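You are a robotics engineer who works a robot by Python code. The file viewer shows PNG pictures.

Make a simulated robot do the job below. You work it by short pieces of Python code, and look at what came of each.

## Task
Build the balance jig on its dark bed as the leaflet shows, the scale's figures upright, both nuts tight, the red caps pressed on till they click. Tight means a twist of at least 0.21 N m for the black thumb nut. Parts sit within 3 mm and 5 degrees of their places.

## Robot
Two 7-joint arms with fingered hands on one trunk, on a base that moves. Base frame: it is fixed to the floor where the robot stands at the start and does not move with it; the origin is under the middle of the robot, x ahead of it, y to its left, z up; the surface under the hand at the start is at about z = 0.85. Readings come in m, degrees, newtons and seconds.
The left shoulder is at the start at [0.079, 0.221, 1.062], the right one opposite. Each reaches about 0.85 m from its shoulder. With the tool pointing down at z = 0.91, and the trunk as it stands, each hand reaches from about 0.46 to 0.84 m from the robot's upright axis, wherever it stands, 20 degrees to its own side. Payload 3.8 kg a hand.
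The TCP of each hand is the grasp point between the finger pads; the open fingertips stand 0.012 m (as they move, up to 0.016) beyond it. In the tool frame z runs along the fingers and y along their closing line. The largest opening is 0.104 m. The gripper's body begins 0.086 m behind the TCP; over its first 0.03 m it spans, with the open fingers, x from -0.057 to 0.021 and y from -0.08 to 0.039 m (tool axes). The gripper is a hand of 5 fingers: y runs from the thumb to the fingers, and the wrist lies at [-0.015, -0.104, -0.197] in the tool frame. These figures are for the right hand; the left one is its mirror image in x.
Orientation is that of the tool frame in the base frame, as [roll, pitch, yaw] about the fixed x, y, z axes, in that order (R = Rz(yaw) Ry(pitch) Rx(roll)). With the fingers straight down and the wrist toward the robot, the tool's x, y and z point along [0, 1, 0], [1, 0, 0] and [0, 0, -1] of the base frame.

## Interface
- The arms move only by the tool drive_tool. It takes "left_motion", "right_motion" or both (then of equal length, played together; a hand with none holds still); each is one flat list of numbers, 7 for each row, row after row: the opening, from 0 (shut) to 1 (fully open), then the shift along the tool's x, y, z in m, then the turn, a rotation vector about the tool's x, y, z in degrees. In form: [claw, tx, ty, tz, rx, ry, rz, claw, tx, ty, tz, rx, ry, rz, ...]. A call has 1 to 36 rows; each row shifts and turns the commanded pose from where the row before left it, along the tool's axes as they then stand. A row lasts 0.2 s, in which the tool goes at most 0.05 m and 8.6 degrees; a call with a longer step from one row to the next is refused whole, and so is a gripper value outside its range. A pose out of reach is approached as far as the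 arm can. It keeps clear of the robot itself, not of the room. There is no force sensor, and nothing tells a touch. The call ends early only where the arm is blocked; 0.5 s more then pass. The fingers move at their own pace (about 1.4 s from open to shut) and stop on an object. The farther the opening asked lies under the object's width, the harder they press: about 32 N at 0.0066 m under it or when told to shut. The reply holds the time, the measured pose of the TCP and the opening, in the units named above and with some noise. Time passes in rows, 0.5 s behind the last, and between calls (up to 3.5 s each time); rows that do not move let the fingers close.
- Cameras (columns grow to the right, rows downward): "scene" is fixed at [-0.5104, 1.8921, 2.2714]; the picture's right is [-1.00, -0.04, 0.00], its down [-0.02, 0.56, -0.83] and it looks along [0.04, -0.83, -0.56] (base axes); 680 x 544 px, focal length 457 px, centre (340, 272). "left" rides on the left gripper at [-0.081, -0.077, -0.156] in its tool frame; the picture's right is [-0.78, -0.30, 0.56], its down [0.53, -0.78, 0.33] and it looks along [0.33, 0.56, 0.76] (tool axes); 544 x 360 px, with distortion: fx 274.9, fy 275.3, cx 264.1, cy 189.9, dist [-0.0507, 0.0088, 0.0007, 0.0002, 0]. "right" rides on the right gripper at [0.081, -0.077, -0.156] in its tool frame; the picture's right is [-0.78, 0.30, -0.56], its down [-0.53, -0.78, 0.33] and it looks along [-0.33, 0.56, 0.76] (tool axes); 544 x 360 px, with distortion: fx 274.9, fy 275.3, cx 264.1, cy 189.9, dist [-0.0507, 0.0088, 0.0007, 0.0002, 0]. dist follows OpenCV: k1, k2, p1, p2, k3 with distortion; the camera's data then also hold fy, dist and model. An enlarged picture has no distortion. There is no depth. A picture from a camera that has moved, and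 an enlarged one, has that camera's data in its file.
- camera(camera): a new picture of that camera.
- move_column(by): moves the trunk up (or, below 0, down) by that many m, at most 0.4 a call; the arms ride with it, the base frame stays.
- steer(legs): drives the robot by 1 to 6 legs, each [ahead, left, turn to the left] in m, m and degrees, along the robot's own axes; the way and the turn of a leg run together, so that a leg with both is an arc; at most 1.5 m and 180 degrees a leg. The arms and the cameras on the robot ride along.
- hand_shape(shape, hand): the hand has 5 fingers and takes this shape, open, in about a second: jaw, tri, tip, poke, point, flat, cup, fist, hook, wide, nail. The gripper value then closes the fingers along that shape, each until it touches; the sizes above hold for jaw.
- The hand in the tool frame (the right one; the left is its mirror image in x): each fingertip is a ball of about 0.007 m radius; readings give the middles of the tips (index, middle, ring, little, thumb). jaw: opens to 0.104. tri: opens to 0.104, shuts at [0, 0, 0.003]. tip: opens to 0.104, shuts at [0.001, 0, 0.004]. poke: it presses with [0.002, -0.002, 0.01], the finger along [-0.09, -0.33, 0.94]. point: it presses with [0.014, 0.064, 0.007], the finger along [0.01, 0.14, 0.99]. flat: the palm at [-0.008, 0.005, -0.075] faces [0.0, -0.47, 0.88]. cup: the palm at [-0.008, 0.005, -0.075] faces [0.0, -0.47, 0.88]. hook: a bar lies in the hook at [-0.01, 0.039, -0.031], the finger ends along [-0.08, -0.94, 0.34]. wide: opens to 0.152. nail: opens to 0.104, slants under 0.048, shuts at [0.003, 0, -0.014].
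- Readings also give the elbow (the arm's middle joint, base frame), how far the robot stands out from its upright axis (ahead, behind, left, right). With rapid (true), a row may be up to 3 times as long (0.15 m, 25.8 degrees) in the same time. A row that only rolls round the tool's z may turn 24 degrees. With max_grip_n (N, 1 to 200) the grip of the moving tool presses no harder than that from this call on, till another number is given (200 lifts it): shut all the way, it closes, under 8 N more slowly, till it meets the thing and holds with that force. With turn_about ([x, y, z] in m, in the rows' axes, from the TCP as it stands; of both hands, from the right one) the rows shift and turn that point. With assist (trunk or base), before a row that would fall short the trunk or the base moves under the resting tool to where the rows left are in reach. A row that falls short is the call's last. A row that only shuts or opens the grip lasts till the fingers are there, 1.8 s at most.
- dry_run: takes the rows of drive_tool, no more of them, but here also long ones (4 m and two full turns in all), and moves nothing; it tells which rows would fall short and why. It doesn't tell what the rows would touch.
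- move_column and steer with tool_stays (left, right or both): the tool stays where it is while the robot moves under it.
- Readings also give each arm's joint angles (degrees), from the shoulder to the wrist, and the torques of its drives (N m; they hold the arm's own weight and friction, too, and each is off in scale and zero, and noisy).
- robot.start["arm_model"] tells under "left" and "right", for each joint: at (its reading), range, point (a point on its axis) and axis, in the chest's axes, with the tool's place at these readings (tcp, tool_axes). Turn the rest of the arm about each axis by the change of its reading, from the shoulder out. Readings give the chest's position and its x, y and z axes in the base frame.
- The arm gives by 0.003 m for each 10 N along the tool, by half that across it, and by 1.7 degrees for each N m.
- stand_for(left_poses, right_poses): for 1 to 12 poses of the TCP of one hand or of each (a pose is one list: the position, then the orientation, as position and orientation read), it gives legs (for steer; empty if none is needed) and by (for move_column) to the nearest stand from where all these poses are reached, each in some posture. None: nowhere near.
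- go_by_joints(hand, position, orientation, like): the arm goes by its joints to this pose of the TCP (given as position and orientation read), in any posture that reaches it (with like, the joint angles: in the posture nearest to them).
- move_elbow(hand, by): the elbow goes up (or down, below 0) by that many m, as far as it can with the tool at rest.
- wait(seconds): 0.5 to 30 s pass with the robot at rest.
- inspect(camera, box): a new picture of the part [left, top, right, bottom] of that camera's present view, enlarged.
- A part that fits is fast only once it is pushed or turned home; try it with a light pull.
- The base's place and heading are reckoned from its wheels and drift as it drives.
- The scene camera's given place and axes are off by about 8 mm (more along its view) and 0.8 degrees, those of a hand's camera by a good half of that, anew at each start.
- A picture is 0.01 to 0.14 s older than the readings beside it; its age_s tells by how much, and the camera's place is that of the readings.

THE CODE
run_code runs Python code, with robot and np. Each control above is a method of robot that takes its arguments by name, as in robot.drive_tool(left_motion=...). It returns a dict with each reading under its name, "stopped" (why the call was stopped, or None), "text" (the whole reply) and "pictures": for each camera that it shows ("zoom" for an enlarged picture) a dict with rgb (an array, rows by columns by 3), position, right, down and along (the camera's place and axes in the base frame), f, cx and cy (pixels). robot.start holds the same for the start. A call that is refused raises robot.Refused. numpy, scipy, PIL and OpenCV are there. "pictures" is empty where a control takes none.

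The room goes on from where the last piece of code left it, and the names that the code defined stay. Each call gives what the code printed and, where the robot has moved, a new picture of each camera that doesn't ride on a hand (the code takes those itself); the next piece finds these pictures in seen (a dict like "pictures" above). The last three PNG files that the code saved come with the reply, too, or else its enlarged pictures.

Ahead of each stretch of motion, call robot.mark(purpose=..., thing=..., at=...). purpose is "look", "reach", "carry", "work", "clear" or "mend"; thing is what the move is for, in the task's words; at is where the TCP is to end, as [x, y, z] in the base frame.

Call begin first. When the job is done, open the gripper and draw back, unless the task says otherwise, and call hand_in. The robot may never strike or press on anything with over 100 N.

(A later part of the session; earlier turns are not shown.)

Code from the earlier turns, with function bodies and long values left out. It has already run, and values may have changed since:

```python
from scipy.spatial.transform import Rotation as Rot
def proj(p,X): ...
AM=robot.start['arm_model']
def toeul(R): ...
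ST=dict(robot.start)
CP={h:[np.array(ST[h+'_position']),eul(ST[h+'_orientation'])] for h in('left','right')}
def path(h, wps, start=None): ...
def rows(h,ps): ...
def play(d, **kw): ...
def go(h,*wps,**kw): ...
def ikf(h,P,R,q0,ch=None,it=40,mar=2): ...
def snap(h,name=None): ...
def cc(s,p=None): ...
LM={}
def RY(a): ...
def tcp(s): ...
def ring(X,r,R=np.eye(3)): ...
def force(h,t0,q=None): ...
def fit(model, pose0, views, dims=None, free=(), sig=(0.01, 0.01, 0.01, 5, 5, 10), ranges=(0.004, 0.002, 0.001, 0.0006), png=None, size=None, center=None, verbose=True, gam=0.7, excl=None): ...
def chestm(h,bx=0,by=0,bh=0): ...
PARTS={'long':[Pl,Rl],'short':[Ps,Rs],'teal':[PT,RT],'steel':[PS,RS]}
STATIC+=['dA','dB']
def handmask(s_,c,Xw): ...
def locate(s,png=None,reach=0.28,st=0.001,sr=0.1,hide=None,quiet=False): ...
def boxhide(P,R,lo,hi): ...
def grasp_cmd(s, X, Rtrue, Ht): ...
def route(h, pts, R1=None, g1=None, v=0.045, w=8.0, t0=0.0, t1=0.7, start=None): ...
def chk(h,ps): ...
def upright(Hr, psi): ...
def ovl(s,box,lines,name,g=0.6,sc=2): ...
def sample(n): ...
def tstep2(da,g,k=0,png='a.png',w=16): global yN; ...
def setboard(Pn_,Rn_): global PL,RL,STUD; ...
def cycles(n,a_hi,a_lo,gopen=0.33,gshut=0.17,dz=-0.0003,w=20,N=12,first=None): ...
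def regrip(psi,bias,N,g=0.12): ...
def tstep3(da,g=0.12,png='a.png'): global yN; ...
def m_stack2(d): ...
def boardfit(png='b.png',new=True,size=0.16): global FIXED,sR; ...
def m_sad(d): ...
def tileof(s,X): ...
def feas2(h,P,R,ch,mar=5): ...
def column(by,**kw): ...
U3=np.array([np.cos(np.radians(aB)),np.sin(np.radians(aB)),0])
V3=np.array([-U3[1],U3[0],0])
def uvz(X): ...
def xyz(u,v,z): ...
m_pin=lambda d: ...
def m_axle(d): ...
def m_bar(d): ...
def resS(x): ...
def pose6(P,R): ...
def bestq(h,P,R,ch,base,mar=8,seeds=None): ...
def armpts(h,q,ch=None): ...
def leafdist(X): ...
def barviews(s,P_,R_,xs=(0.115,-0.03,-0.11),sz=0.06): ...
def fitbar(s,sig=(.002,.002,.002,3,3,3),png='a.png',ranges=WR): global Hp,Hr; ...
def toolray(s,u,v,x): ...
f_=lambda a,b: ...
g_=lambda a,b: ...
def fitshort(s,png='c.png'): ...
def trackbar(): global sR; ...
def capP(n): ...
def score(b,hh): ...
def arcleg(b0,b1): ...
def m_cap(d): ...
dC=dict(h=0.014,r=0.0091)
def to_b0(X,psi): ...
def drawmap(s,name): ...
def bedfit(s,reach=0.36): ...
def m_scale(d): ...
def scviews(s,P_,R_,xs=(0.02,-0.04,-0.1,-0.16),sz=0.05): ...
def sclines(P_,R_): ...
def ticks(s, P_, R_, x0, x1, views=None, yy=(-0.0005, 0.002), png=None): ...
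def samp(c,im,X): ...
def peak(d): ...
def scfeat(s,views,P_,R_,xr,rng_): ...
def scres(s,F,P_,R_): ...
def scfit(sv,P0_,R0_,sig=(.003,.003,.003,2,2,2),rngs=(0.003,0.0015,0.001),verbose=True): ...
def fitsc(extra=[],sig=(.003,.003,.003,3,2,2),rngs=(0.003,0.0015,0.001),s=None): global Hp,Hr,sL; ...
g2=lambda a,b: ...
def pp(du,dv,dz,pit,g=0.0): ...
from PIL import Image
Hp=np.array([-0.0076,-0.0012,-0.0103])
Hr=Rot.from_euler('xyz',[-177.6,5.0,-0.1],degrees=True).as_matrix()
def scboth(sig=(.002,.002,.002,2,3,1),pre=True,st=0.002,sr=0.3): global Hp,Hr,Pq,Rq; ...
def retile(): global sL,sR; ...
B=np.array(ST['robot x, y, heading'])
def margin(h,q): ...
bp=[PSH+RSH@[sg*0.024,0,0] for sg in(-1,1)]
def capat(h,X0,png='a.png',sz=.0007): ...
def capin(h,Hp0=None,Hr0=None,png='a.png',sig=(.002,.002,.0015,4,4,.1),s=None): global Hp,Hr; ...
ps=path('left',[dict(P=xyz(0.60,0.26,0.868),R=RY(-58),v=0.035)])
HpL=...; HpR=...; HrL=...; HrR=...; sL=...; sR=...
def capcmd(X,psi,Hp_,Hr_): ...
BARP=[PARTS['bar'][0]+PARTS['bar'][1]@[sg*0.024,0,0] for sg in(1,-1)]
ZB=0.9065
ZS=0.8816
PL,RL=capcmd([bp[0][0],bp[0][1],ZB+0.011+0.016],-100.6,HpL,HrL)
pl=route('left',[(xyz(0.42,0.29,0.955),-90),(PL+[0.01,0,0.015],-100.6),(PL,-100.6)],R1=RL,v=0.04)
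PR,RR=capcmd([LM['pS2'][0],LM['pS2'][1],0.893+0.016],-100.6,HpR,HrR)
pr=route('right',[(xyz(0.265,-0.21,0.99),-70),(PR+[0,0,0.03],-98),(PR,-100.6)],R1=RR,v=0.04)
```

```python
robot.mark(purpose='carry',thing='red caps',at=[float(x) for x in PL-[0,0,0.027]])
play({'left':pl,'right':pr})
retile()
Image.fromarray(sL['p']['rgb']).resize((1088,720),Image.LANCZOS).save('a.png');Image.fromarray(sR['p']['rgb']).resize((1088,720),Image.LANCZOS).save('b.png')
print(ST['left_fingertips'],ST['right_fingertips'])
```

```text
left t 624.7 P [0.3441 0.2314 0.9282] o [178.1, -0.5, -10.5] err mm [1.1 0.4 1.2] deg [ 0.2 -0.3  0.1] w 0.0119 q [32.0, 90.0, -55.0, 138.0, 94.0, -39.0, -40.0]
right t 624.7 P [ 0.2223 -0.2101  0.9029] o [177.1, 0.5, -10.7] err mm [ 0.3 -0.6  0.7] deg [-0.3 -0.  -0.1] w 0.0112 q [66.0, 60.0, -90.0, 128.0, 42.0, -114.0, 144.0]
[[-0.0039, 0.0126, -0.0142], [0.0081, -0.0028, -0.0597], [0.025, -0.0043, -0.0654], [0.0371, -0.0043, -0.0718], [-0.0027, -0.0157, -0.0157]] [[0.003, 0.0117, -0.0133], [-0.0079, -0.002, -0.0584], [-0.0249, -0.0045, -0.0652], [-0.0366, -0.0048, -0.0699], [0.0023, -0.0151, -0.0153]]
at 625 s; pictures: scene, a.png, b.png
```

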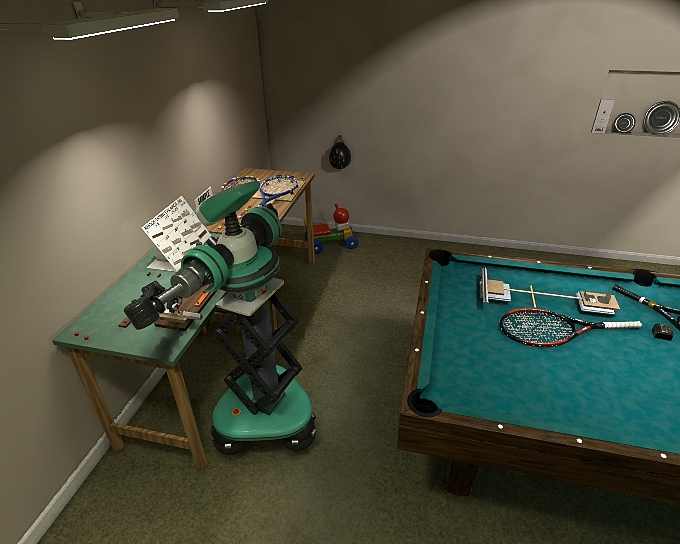

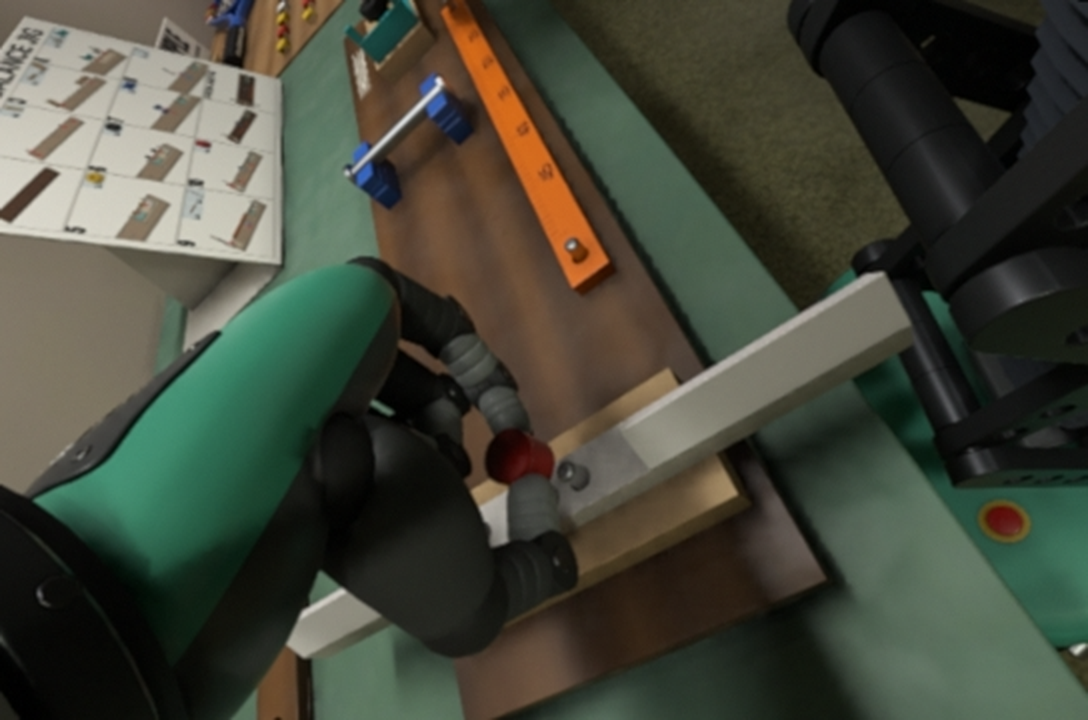

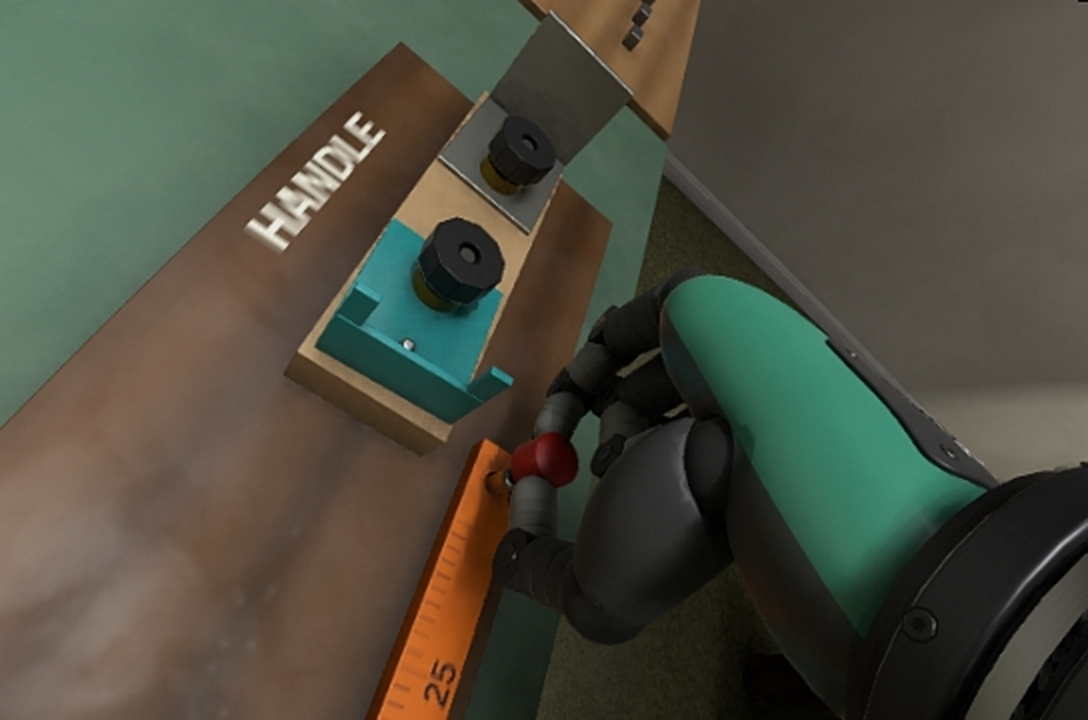

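```python
BOXC=([-0.012,-0.012,-0.002],[0.012,0.012,0.016])
HC={'left':[HpL,HrL],'right':[HpR,HrR]};SC={}
def caperr(h,X,png='a.png',ztop=0.011,st=0.002,sr=0.3,sig=(.002,.002,.001,3,3,.1),loc=True):
    # X: the pin's foot on the part's top
    s=snap(h);P,R=tcp(s);Hp_,Hr_=HC[h]
    if loc:
        locate(s,hide=boxhide(P+R@Hp_,R@Hr_,*BOXC),st=st,sr=sr,reach=0.25);P,R=tcp(s)
    Pk,Rk,_=fit(m_cap,(P+R@Hp_,R@Hr_),[s],dC,sig=sig,ranges=(0.002,0.001,0.0006),excl=handmask,size=0.04,verbose=False)
    HC[h]=[R.T@(Pk-P),R.T@Rk];SC[h]=s;e=Pk-X
    print(h,'in hand',(HC[h][0]*1000).round(1),'axis(u,v)',np.round([Rk[:,2]@U3,Rk[:,2]@V3],3),'cap-foot (u,v,z) mm',np.round([e@U3*1000,e@V3*1000,e[2]*1000],1),'tips',(np.array(ST[h+'_fingertips'])[[0,4]]*1000).round(1).tolist())
    uv=proj(cc(s),(Pk+X)/2+[0,0,0.005])[0]
    ovl(s,[uv[0]-45,uv[1]-30,uv[0]+46,uv[1]+30],[ring(X,0.004),ring(X+[0,0,ztop],0.0022),ring(Pk,0.0091),ring(Pk+Rk@[0,0,0.014],0.0088)],png,g=0.5)
    return Pk,Rk
XL=np.array([bp[0][0],bp[0][1],ZB]);XR=np.array([LM['pS2'][0],LM['pS2'][1],ZS])
caperr('left',XL,'a.png');caperr('right',XR,'b.png');drawmap(SC['left'],'c.png')
```

```text
located: tcp [0.3449 0.2324 0.9287] shift [ 0.   0.1 -0.8] -cmd [1.9 1.4 1.7] deg [ 0.45 -0.31  0.43] 6 tiles
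left in hand [-2.1 -1.  -6.4] axis(u,v) [-0.02  -0.021] cap-foot (u,v,z) mm [ 1.7  1.8 28.6] tips [[-3.9, 12.6, -14.2], [-2.7, -15.7, -15.7]]
  located: tcp [ 0.2247 -0.2075  0.9033] shift [ 3.1  2.5 -1. ] -cmd [2.7 2.  1.1] deg [-0.19 -0.09  0.32] 5 tiles
right in hand [ 2.2 -1.4 -6.8] axis(u,v) [-0.008  0.01 ] cap-foot (u,v,z) mm [ 2.5  2.9 28.4] tips [[3.0, 11.7, -13.3], [2.3, -15.1, -15.3]]
at 625 s; pictures: a.png, b.png, c.png
```

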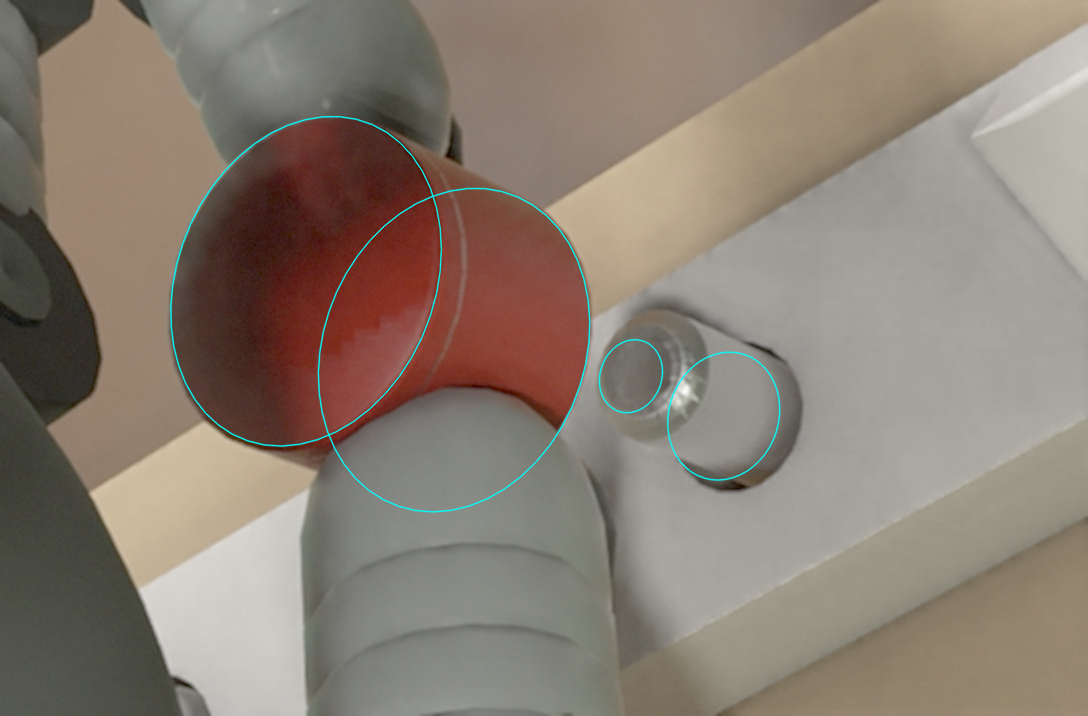

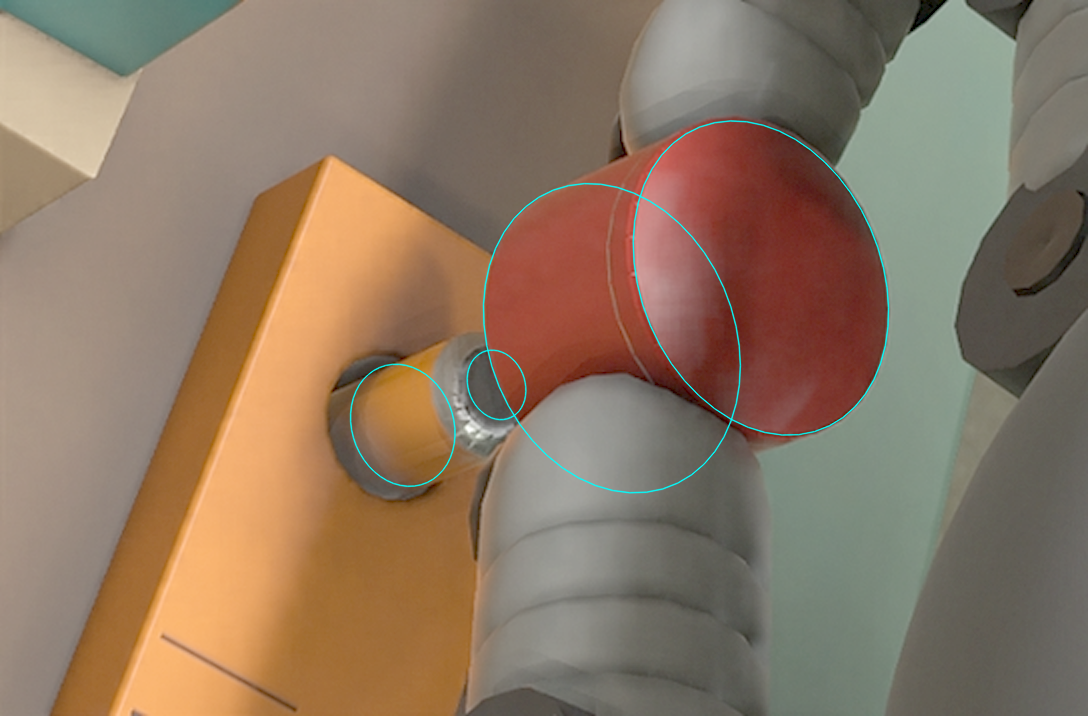

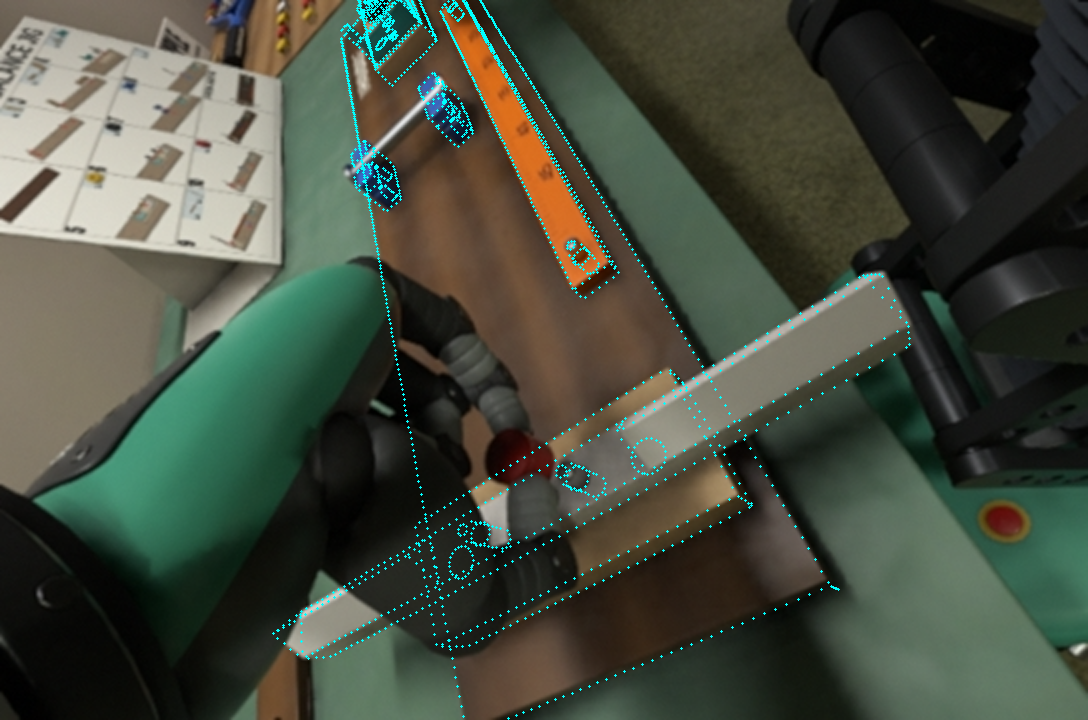

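```python
def capto(h,X,gain=1.0,tilt=0.7):
    global Hp,Hr
    s=SC[h];Hp_,Hr_=HC[h];P,R=tcp(s);a=R@Hr_[:,2];v=np.cross(a,[0,0,1.]);Rt=Rot.from_rotvec(v*tilt).as_matrix()@R
    Pk=P+R@Hp_;Xt=np.array(X,float).copy();Xt[:2]=Pk[:2]+gain*(Xt[:2]-Pk[:2])
    return grasp_cmd(s,Xt,Rt,Hp_)
d={}
for h,X in(('left',XL),('right',XR)):
    Pc,Rc=capto(h,X+[0,0,0.014],0.8);d[h]=path(h,[dict(P=Pc,R=Rc,n=2)]);print(h,(Pc-CP[h][0])*1000)
play(d)
caperr('left',XL,'a.png');caperr('right',XR,'b.png')
```

```text
left [ -1.7127  -1.2036 -14.5806]
right [ -2.4183  -1.8427 -14.4487]
left t 625.6 P [0.3433 0.2314 0.9162] o [177.2, 0.2, -10.5] err mm [2.  1.6 3.8] deg [ 0.1 -0.4  0.1] w 0.0119 q [31.0, 89.0, -57.0, 136.0, 95.0, -37.0, -42.0]
right t 625.6 P [ 0.2191 -0.2122  0.8874] o [177.8, 0.6, -10.5] err mm [-0.5 -0.8 -0.4] deg [-0.  -0.3  0.1] w 0.0112 q [64.0, 60.0, -90.0, 127.0, 41.0, -112.0, 144.0]
  located: tcp [0.3429 0.2318 0.9143] shift [ 0.6  0.1 -0.6] -cmd [1.6 2.  1.9] deg [ 0.07 -0.27  0.41] 6 tiles
left in hand [-2.1 -1.1 -6.5] axis(u,v) [-0.009  0.003] cap-foot (u,v,z) mm [-0.1  1.  14.2] tips [[-3.9, 12.6, -14.2], [-2.7, -15.7, -15.7]]
  located: tcp [ 0.2216 -0.2086  0.8883] shift [ 3.4  3.6 -0.4] -cmd [2.  2.7 0.5] deg [-0.11 -0.33  0.4 ] 5 tiles
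right in hand [ 2.1 -1.3 -6.8] axis(u,v) [-0.003  0.001] cap-foot (u,v,z) mm [-0.4  1.1 13.3] tips [[3.0, 11.7, -13.3], [2.3, -15.1, -15.3]]
at 626 s; pictures: scene, a.png, b.png
```

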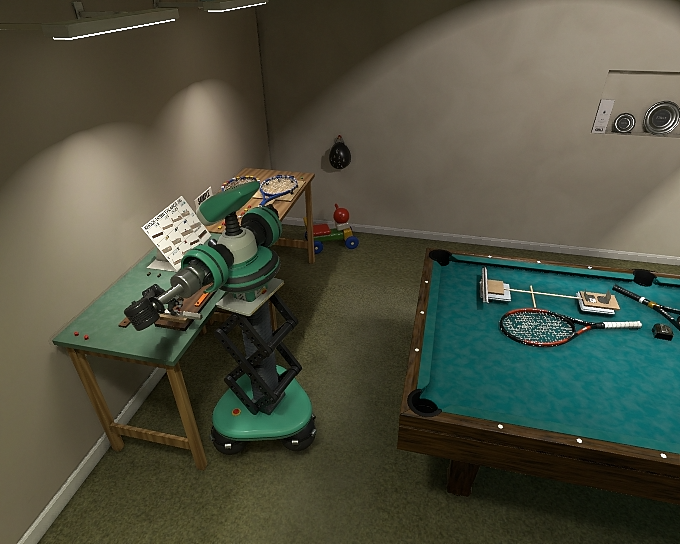

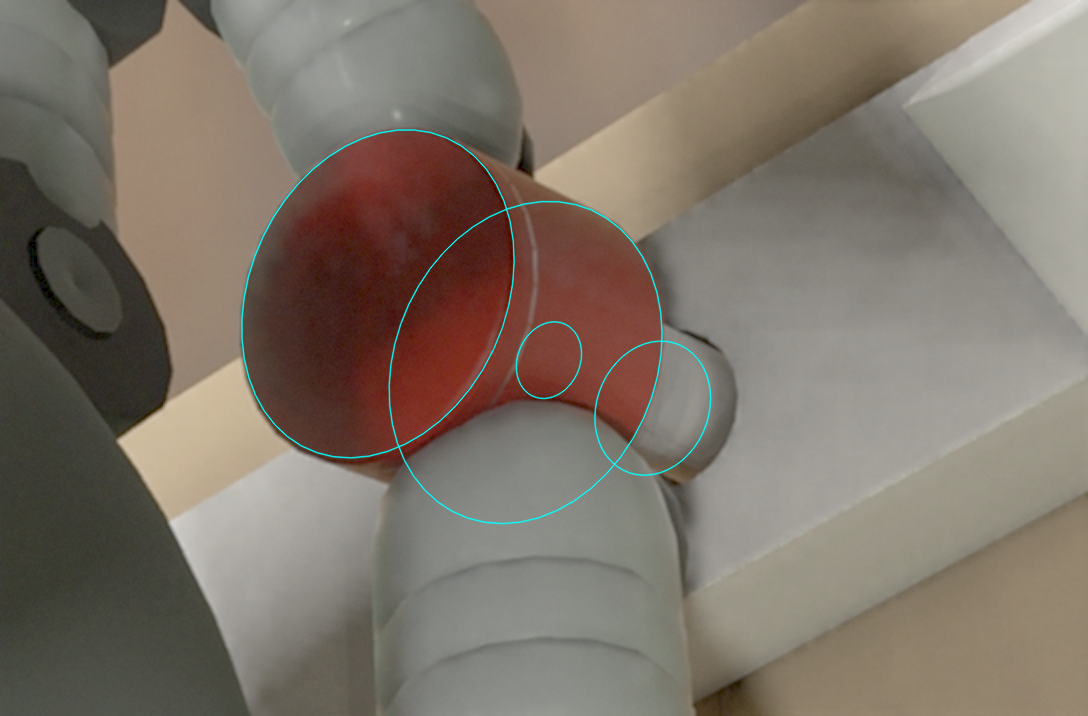

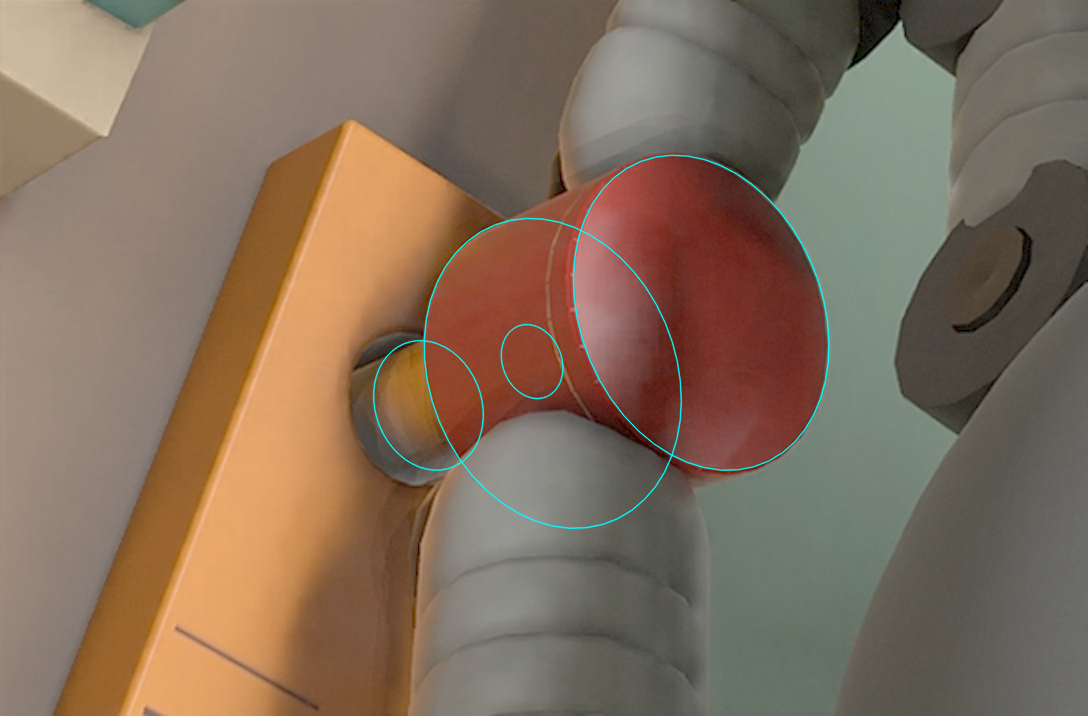

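```python
T0={h:np.array(ST[h+'_joint torques']) for h in('left','right')}
d={'left':path('left',[dict(d=-0.0007*V3+np.array([0,0,-0.002]),n=1),dict(d=[0,0,-0.006],n=2)]),'right':path('right',[dict(d=-0.0007*V3+0.0004*U3+np.array([0,0,-0.0015]),n=1),dict(d=[0,0,-0.0058],n=2)])}
play(d)
for h in d: print(h,force(h,T0[h]))
caperr('left',XL,'a.png');caperr('right',XR,'b.png')
```

```text
left t 626.6 P [0.3431 0.2311 0.907 ] o [177.1, 0.1, -10.5] err mm [1.9 2.  2.6] deg [-0.  -0.5  0.1] w 0.0129 q [30.0, 88.0, -57.0, 136.0, 94.0, -37.0, -42.0]
right t 626.6 P [ 0.22   -0.2134  0.8816] o [177.8, 0.6, -10.5] err mm [ 0.2 -1.3  1.1] deg [-0.  -0.3  0.1] w 0.0113 q [63.0, 60.0, -91.0, 126.0, 40.0, -111.0, 144.0]
left [-0.7403 -2.1285 -9.0808]
right [ 0.2689  0.4305 -0.5768]
  located: tcp [0.3428 0.2323 0.909 ] shift [0.1 1.8 0.2] -cmd [1.6 3.2 4.6] deg [ 0.34 -0.62  0.49] 6 tiles
left in hand [-1.7 -0.8 -7.3] axis(u,v) [-0.015  0.006] cap-foot (u,v,z) mm [0.1 1.1 9.8] tips [[-3.9, 12.6, -14.0], [-2.7, -15.7, -15.7]]
  located: tcp [ 0.2223 -0.2093  0.8817] shift [ 3.1  2.1 -0.4] -cmd [2.5 2.8 1.2] deg [-0.14 -0.43  0.4 ] 5 tiles
right in hand [ 2.  -1.4 -6.8] axis(u,v) [0.006 0.003] cap-foot (u,v,z) mm [0.4 0.6 6.9] tips [[3.0, 11.7, -13.3], [2.3, -15.1, -15.3]]
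at 627 s; pictures: scene, a.png, b.png
```

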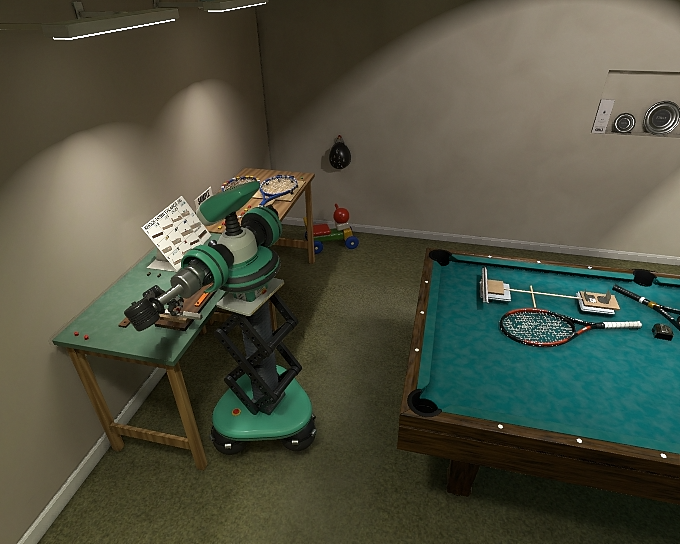

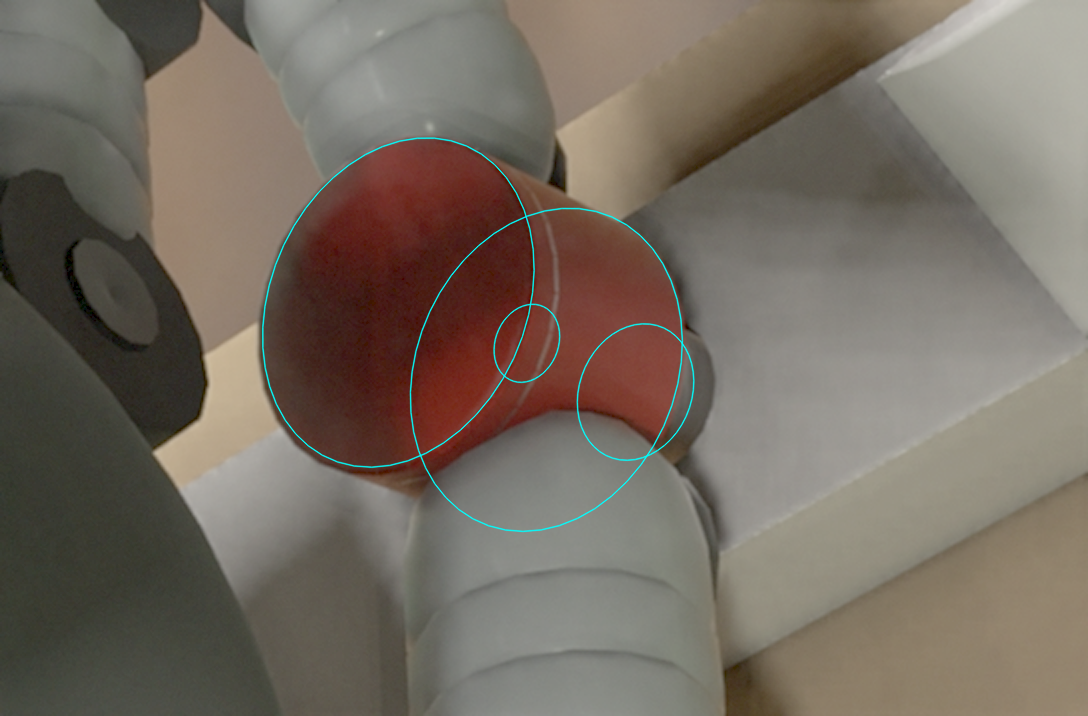

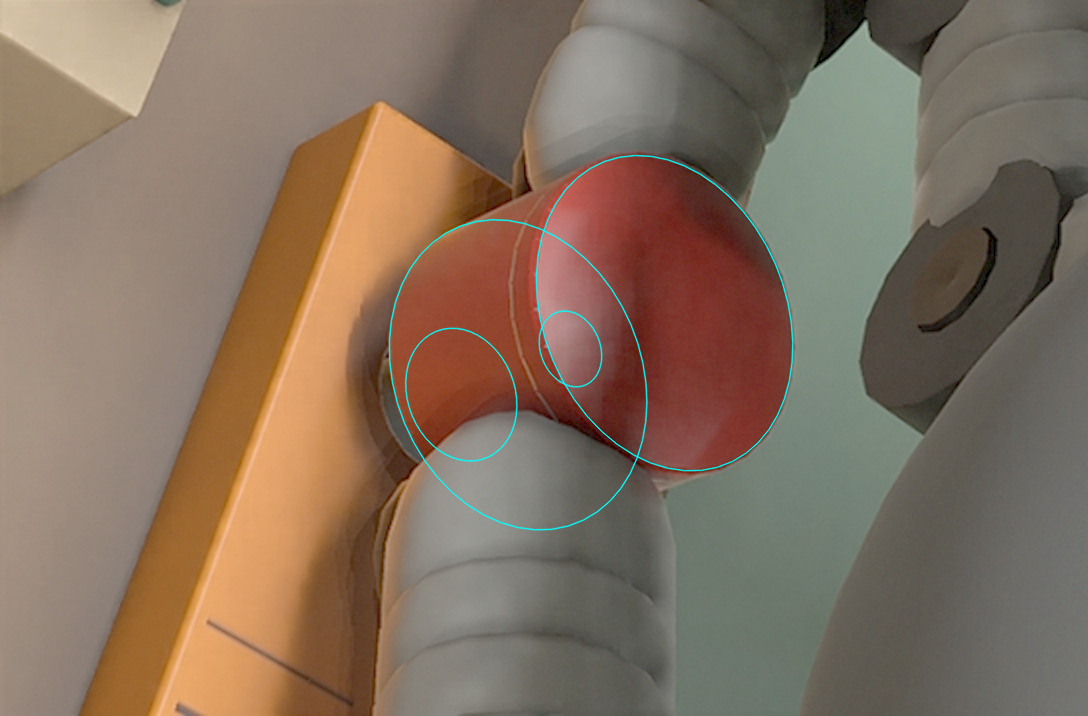

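```python
go('left',dict(d=-0.0004*V3+np.array([0,0,0.0042]),n=1))
print(force('left',T0['left']));caperr('left',XL,'a.png')
```

```text
left t 627.2 P [0.3425 0.2309 0.9091] o [177.1, 0.1, -10.4] err mm [1.4 2.2 0.5] deg [-0.  -0.5  0.2] w 0.0121 q [30.0, 88.0, -57.0, 136.0, 94.0, -37.0, -42.0]
[-0.1099 -1.4256 -1.8742]
  located: tcp [0.3419 0.2314 0.9087] shift [-0.9  0.7 -1.2] -cmd [0.8 2.7 0.2] deg [ 0.1  -0.29  0.41] 6 tiles
left in hand [-1.9 -1.3 -7.2] axis(u,v) [-0.067 -0.001] cap-foot (u,v,z) mm [-0.7  0.7  9.4] tips [[-4.1, 12.7, -14.3], [-2.7, -15.7, -15.7]]
at 627 s; pictures: scene, a.png
```

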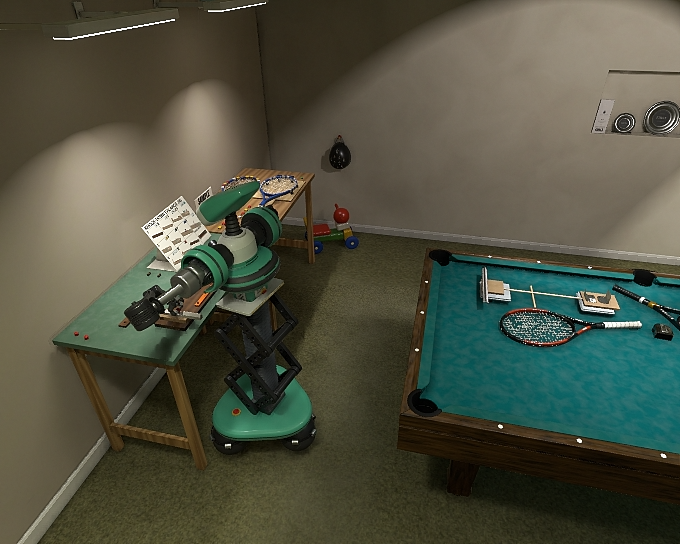

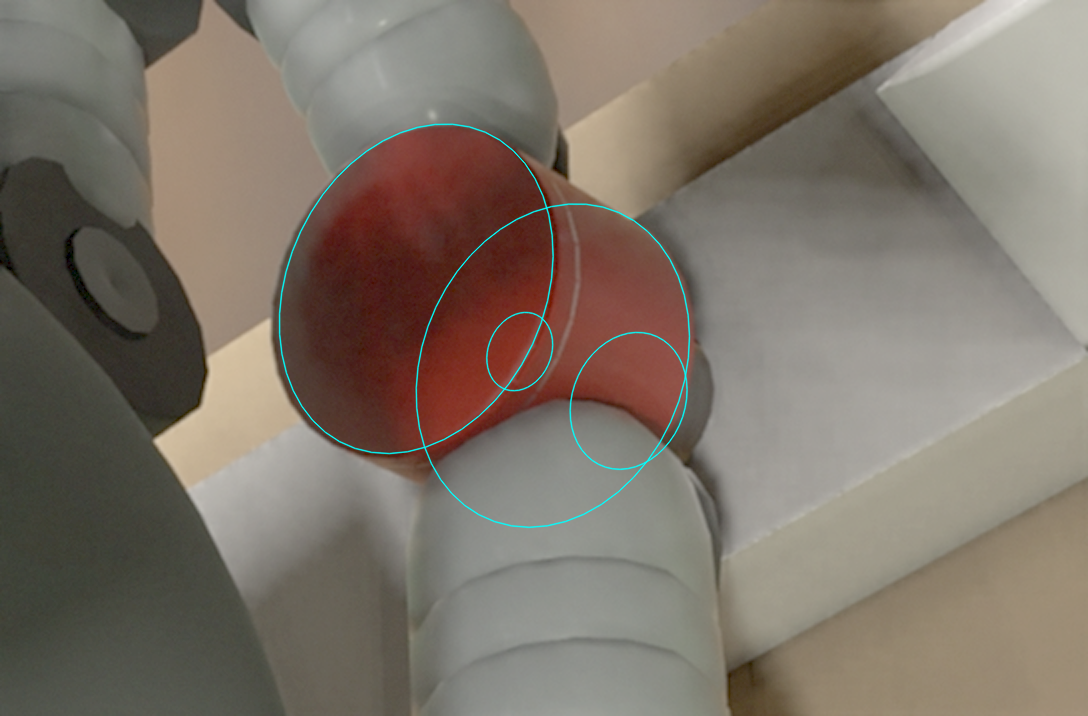

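```python
XL2=XL-0.0003*U3+0.0001*V3
Pc,Rc=capto('left',XL2+[0,0,0.0098],0.9,0.8);print((Pc-CP['left'][0])*1000,toeul(Rc))
go('left',dict(P=Pc,R=Rc,n=1),dict(d=[0,0,-0.0035],n=2))
print(force('left',T0['left']));caperr('left',XL,'a.png')
```

```text
[-0.08   -0.5112  0.2816] [176.9591   3.6611 -10.6014]
left t 628.3 P [0.3411 0.2306 0.9054] o [177.0, 3.4, -10.4] err mm [0.1 2.4 0. ] deg [-0.  -0.3  0.2] w 0.0121 q [30.0, 86.0, -57.0, 134.0, 97.0, -40.0, -44.0]
[-0.3302 -0.8375 -1.1308]
  located: tcp [0.3413 0.2309 0.907 ] shift [0.4 1.3 0.9] -cmd [0.3 2.7 1.6] deg [ 0.23 -0.2   0.45] 6 tiles
left in hand [-1.9 -1.5 -7.5] axis(u,v) [-0.023 -0.003] cap-foot (u,v,z) mm [-0.8  0.2  8. ] tips [[-4.1, 12.7, -14.3], [-2.7, -15.7, -15.7]]
at 628 s; pictures: scene, a.png
```

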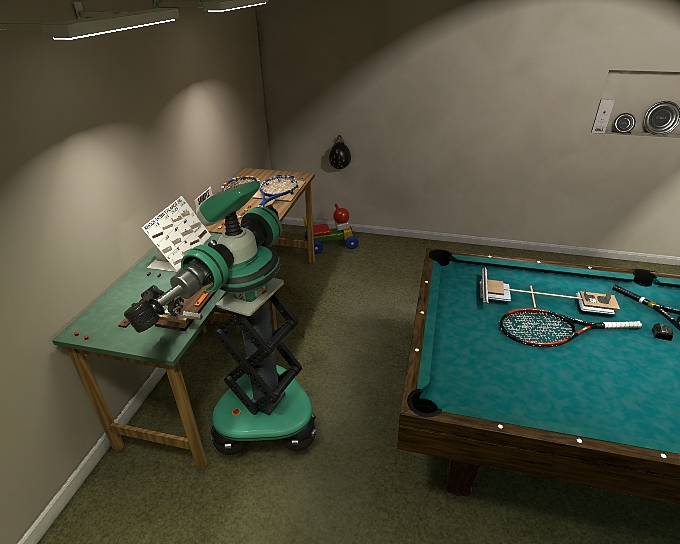

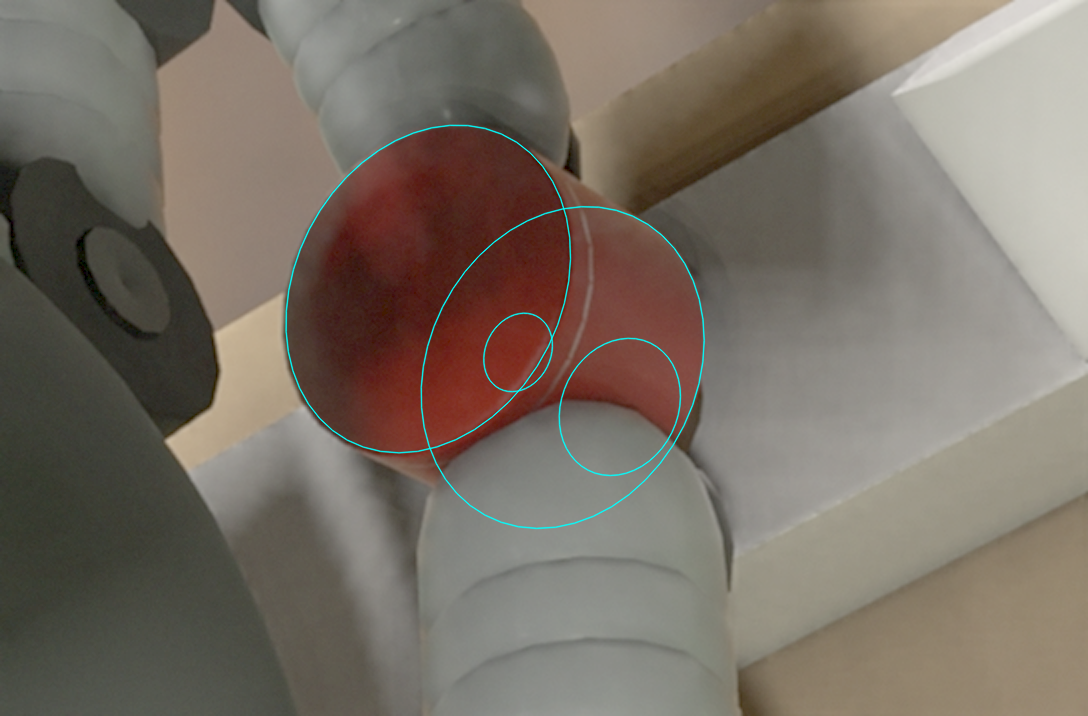

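```python
robot.mark(purpose='work',thing='red caps',at=[float(x) for x in CP['left'][0]-[0,0,0.008]])
d={'left':path('left',[dict(d=0.0004*U3+np.array([0,0,-0.005]),n=2)]),'right':path('right',[dict(d=np.array([0,0,-0.004]),n=2)])}
play(d)
for h in d: print(h,force(h,T0[h]))
caperr('left',XL,'a.png');caperr('right',XR,'b.png')
```

```text
left t 629.8 P [0.3429 0.2306 0.9024] o [177.0, 3.4, -10.4] err mm [1.5 2.5 2. ] deg [-0.  -0.3  0.2] w 0.0121 q [30.0, 86.0, -57.0, 133.0, 97.0, -39.0, -44.0]
right t 629.8 P [ 0.2217 -0.2123  0.8779] o [177.8, 0.5, -10.5] err mm [ 1.9 -0.2  1.4] deg [-0.1 -0.4  0.1] w 0.0113 q [63.0, 60.0, -91.0, 126.0, 40.0, -110.0, 144.0]
left [0.2346 0.8618 0.5829]
right [1.8424 1.5896 0.1097]
  located: tcp [0.3427 0.2307 0.9016] shift [-0.4  0.3  0.8] -cmd [1.2 2.6 1.2] deg [0.43 0.01 0.47] 6 tiles
left in hand [-1.8 -1.4 -7.2] axis(u,v) [-0.013 -0.002] cap-foot (u,v,z) mm [0.6 0.1 2.3] tips [[-4.1, 12.7, -14.3], [-2.7, -15.7, -15.7]]
  located: tcp [ 0.2224 -0.2092  0.8771] shift [ 3.4  2.5 -1.2] -cmd [2.6 2.9 0.6] deg [-0.09 -0.43  0.4 ] 5 tiles
right in hand [ 2.  -1.5 -6.8] axis(u,v) [-0.     0.011] cap-foot (u,v,z) mm [0.5 0.8 2.3] tips [[3.0, 11.7, -13.3], [2.8, -15.6, -13.6]]
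at 630 s; pictures: scene, a.png, b.png
```

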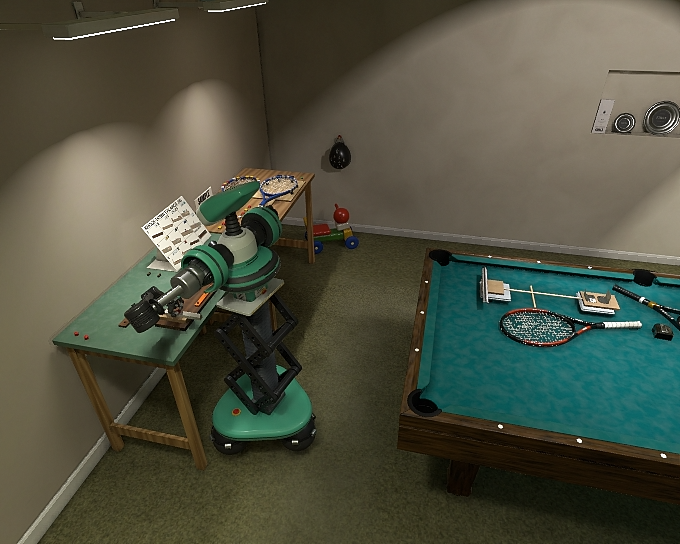

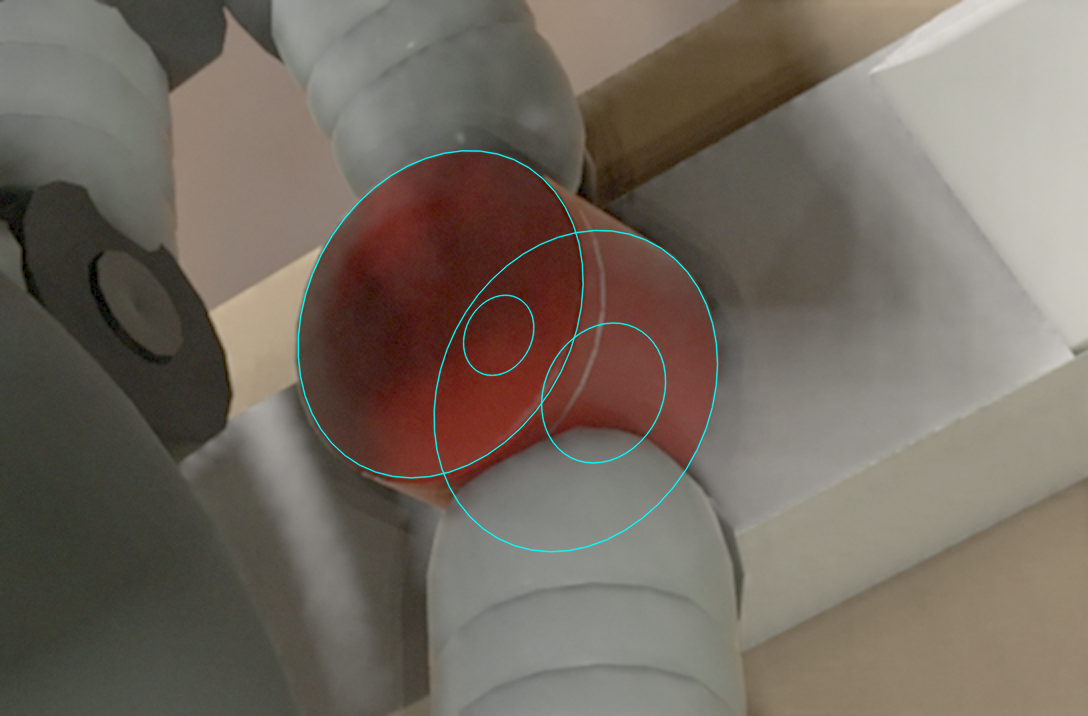

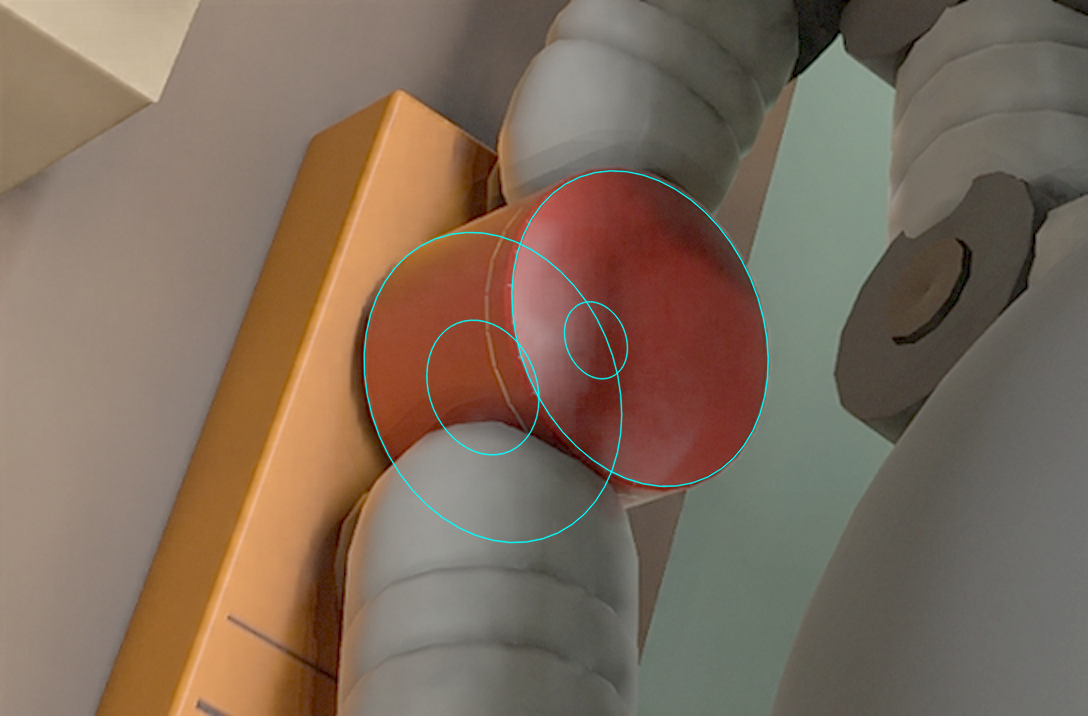

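```python
d={h:path(h,[dict(d=[0,0,-0.0045],n=2)]) for h in('left','right')}
play(d)
for h in d: print(h,force(h,T0[h]))
caperr('left',XL,'a.png');caperr('right',XR,'b.png')
```

```text
left t 630.6 P [0.3429 0.2298 0.8995] o [176.8, 3.4, -10.4] err mm [1.5 1.7 3.6] deg [-0.2 -0.2  0.2] w 0.0123 q [30.0, 86.0, -57.0, 132.0, 97.0, -39.0, -44.0]
right t 630.6 P [ 0.2205 -0.2125  0.8755] o [177.6, 0.4, -10.6] err mm [ 0.7 -0.4  3.5] deg [-0.3 -0.5  0. ] w 0.0116 q [63.0, 60.0, -91.0, 126.0, 39.0, -110.0, 144.0]
left [-0.4872  0.8396 -5.7622]
right [ 0.8189  1.7835 -5.5379]
  located: tcp [0.3426 0.2304 0.8996] shift [-0.1  1.3  0.5] -cmd [1.2 2.3 3.7] deg [0.26 0.   0.48] 6 tiles
left in hand [-1.6 -1.2 -7.6] axis(u,v) [-0.006 -0.009] cap-foot (u,v,z) mm [ 0.9 -0.2  0.7] tips [[-4.2, 12.4, -13.7], [-2.0, -14.4, -15.1]]
  located: tcp [ 0.2222 -0.2092  0.8753] shift [ 2.5  1.1 -0.6] -cmd [2.4 2.9 3.3] deg [-0.19 -0.57  0.37] 5 tiles
right in hand [ 1.9 -1.2 -7.3] axis(u,v) [-0.004  0.002] cap-foot (u,v,z) mm [0.1 0.5 1. ] tips [[3.0, 11.7, -13.3], [3.0, -14.4, -15.8]]
at 631 s; pictures: scene, a.png, b.png
```

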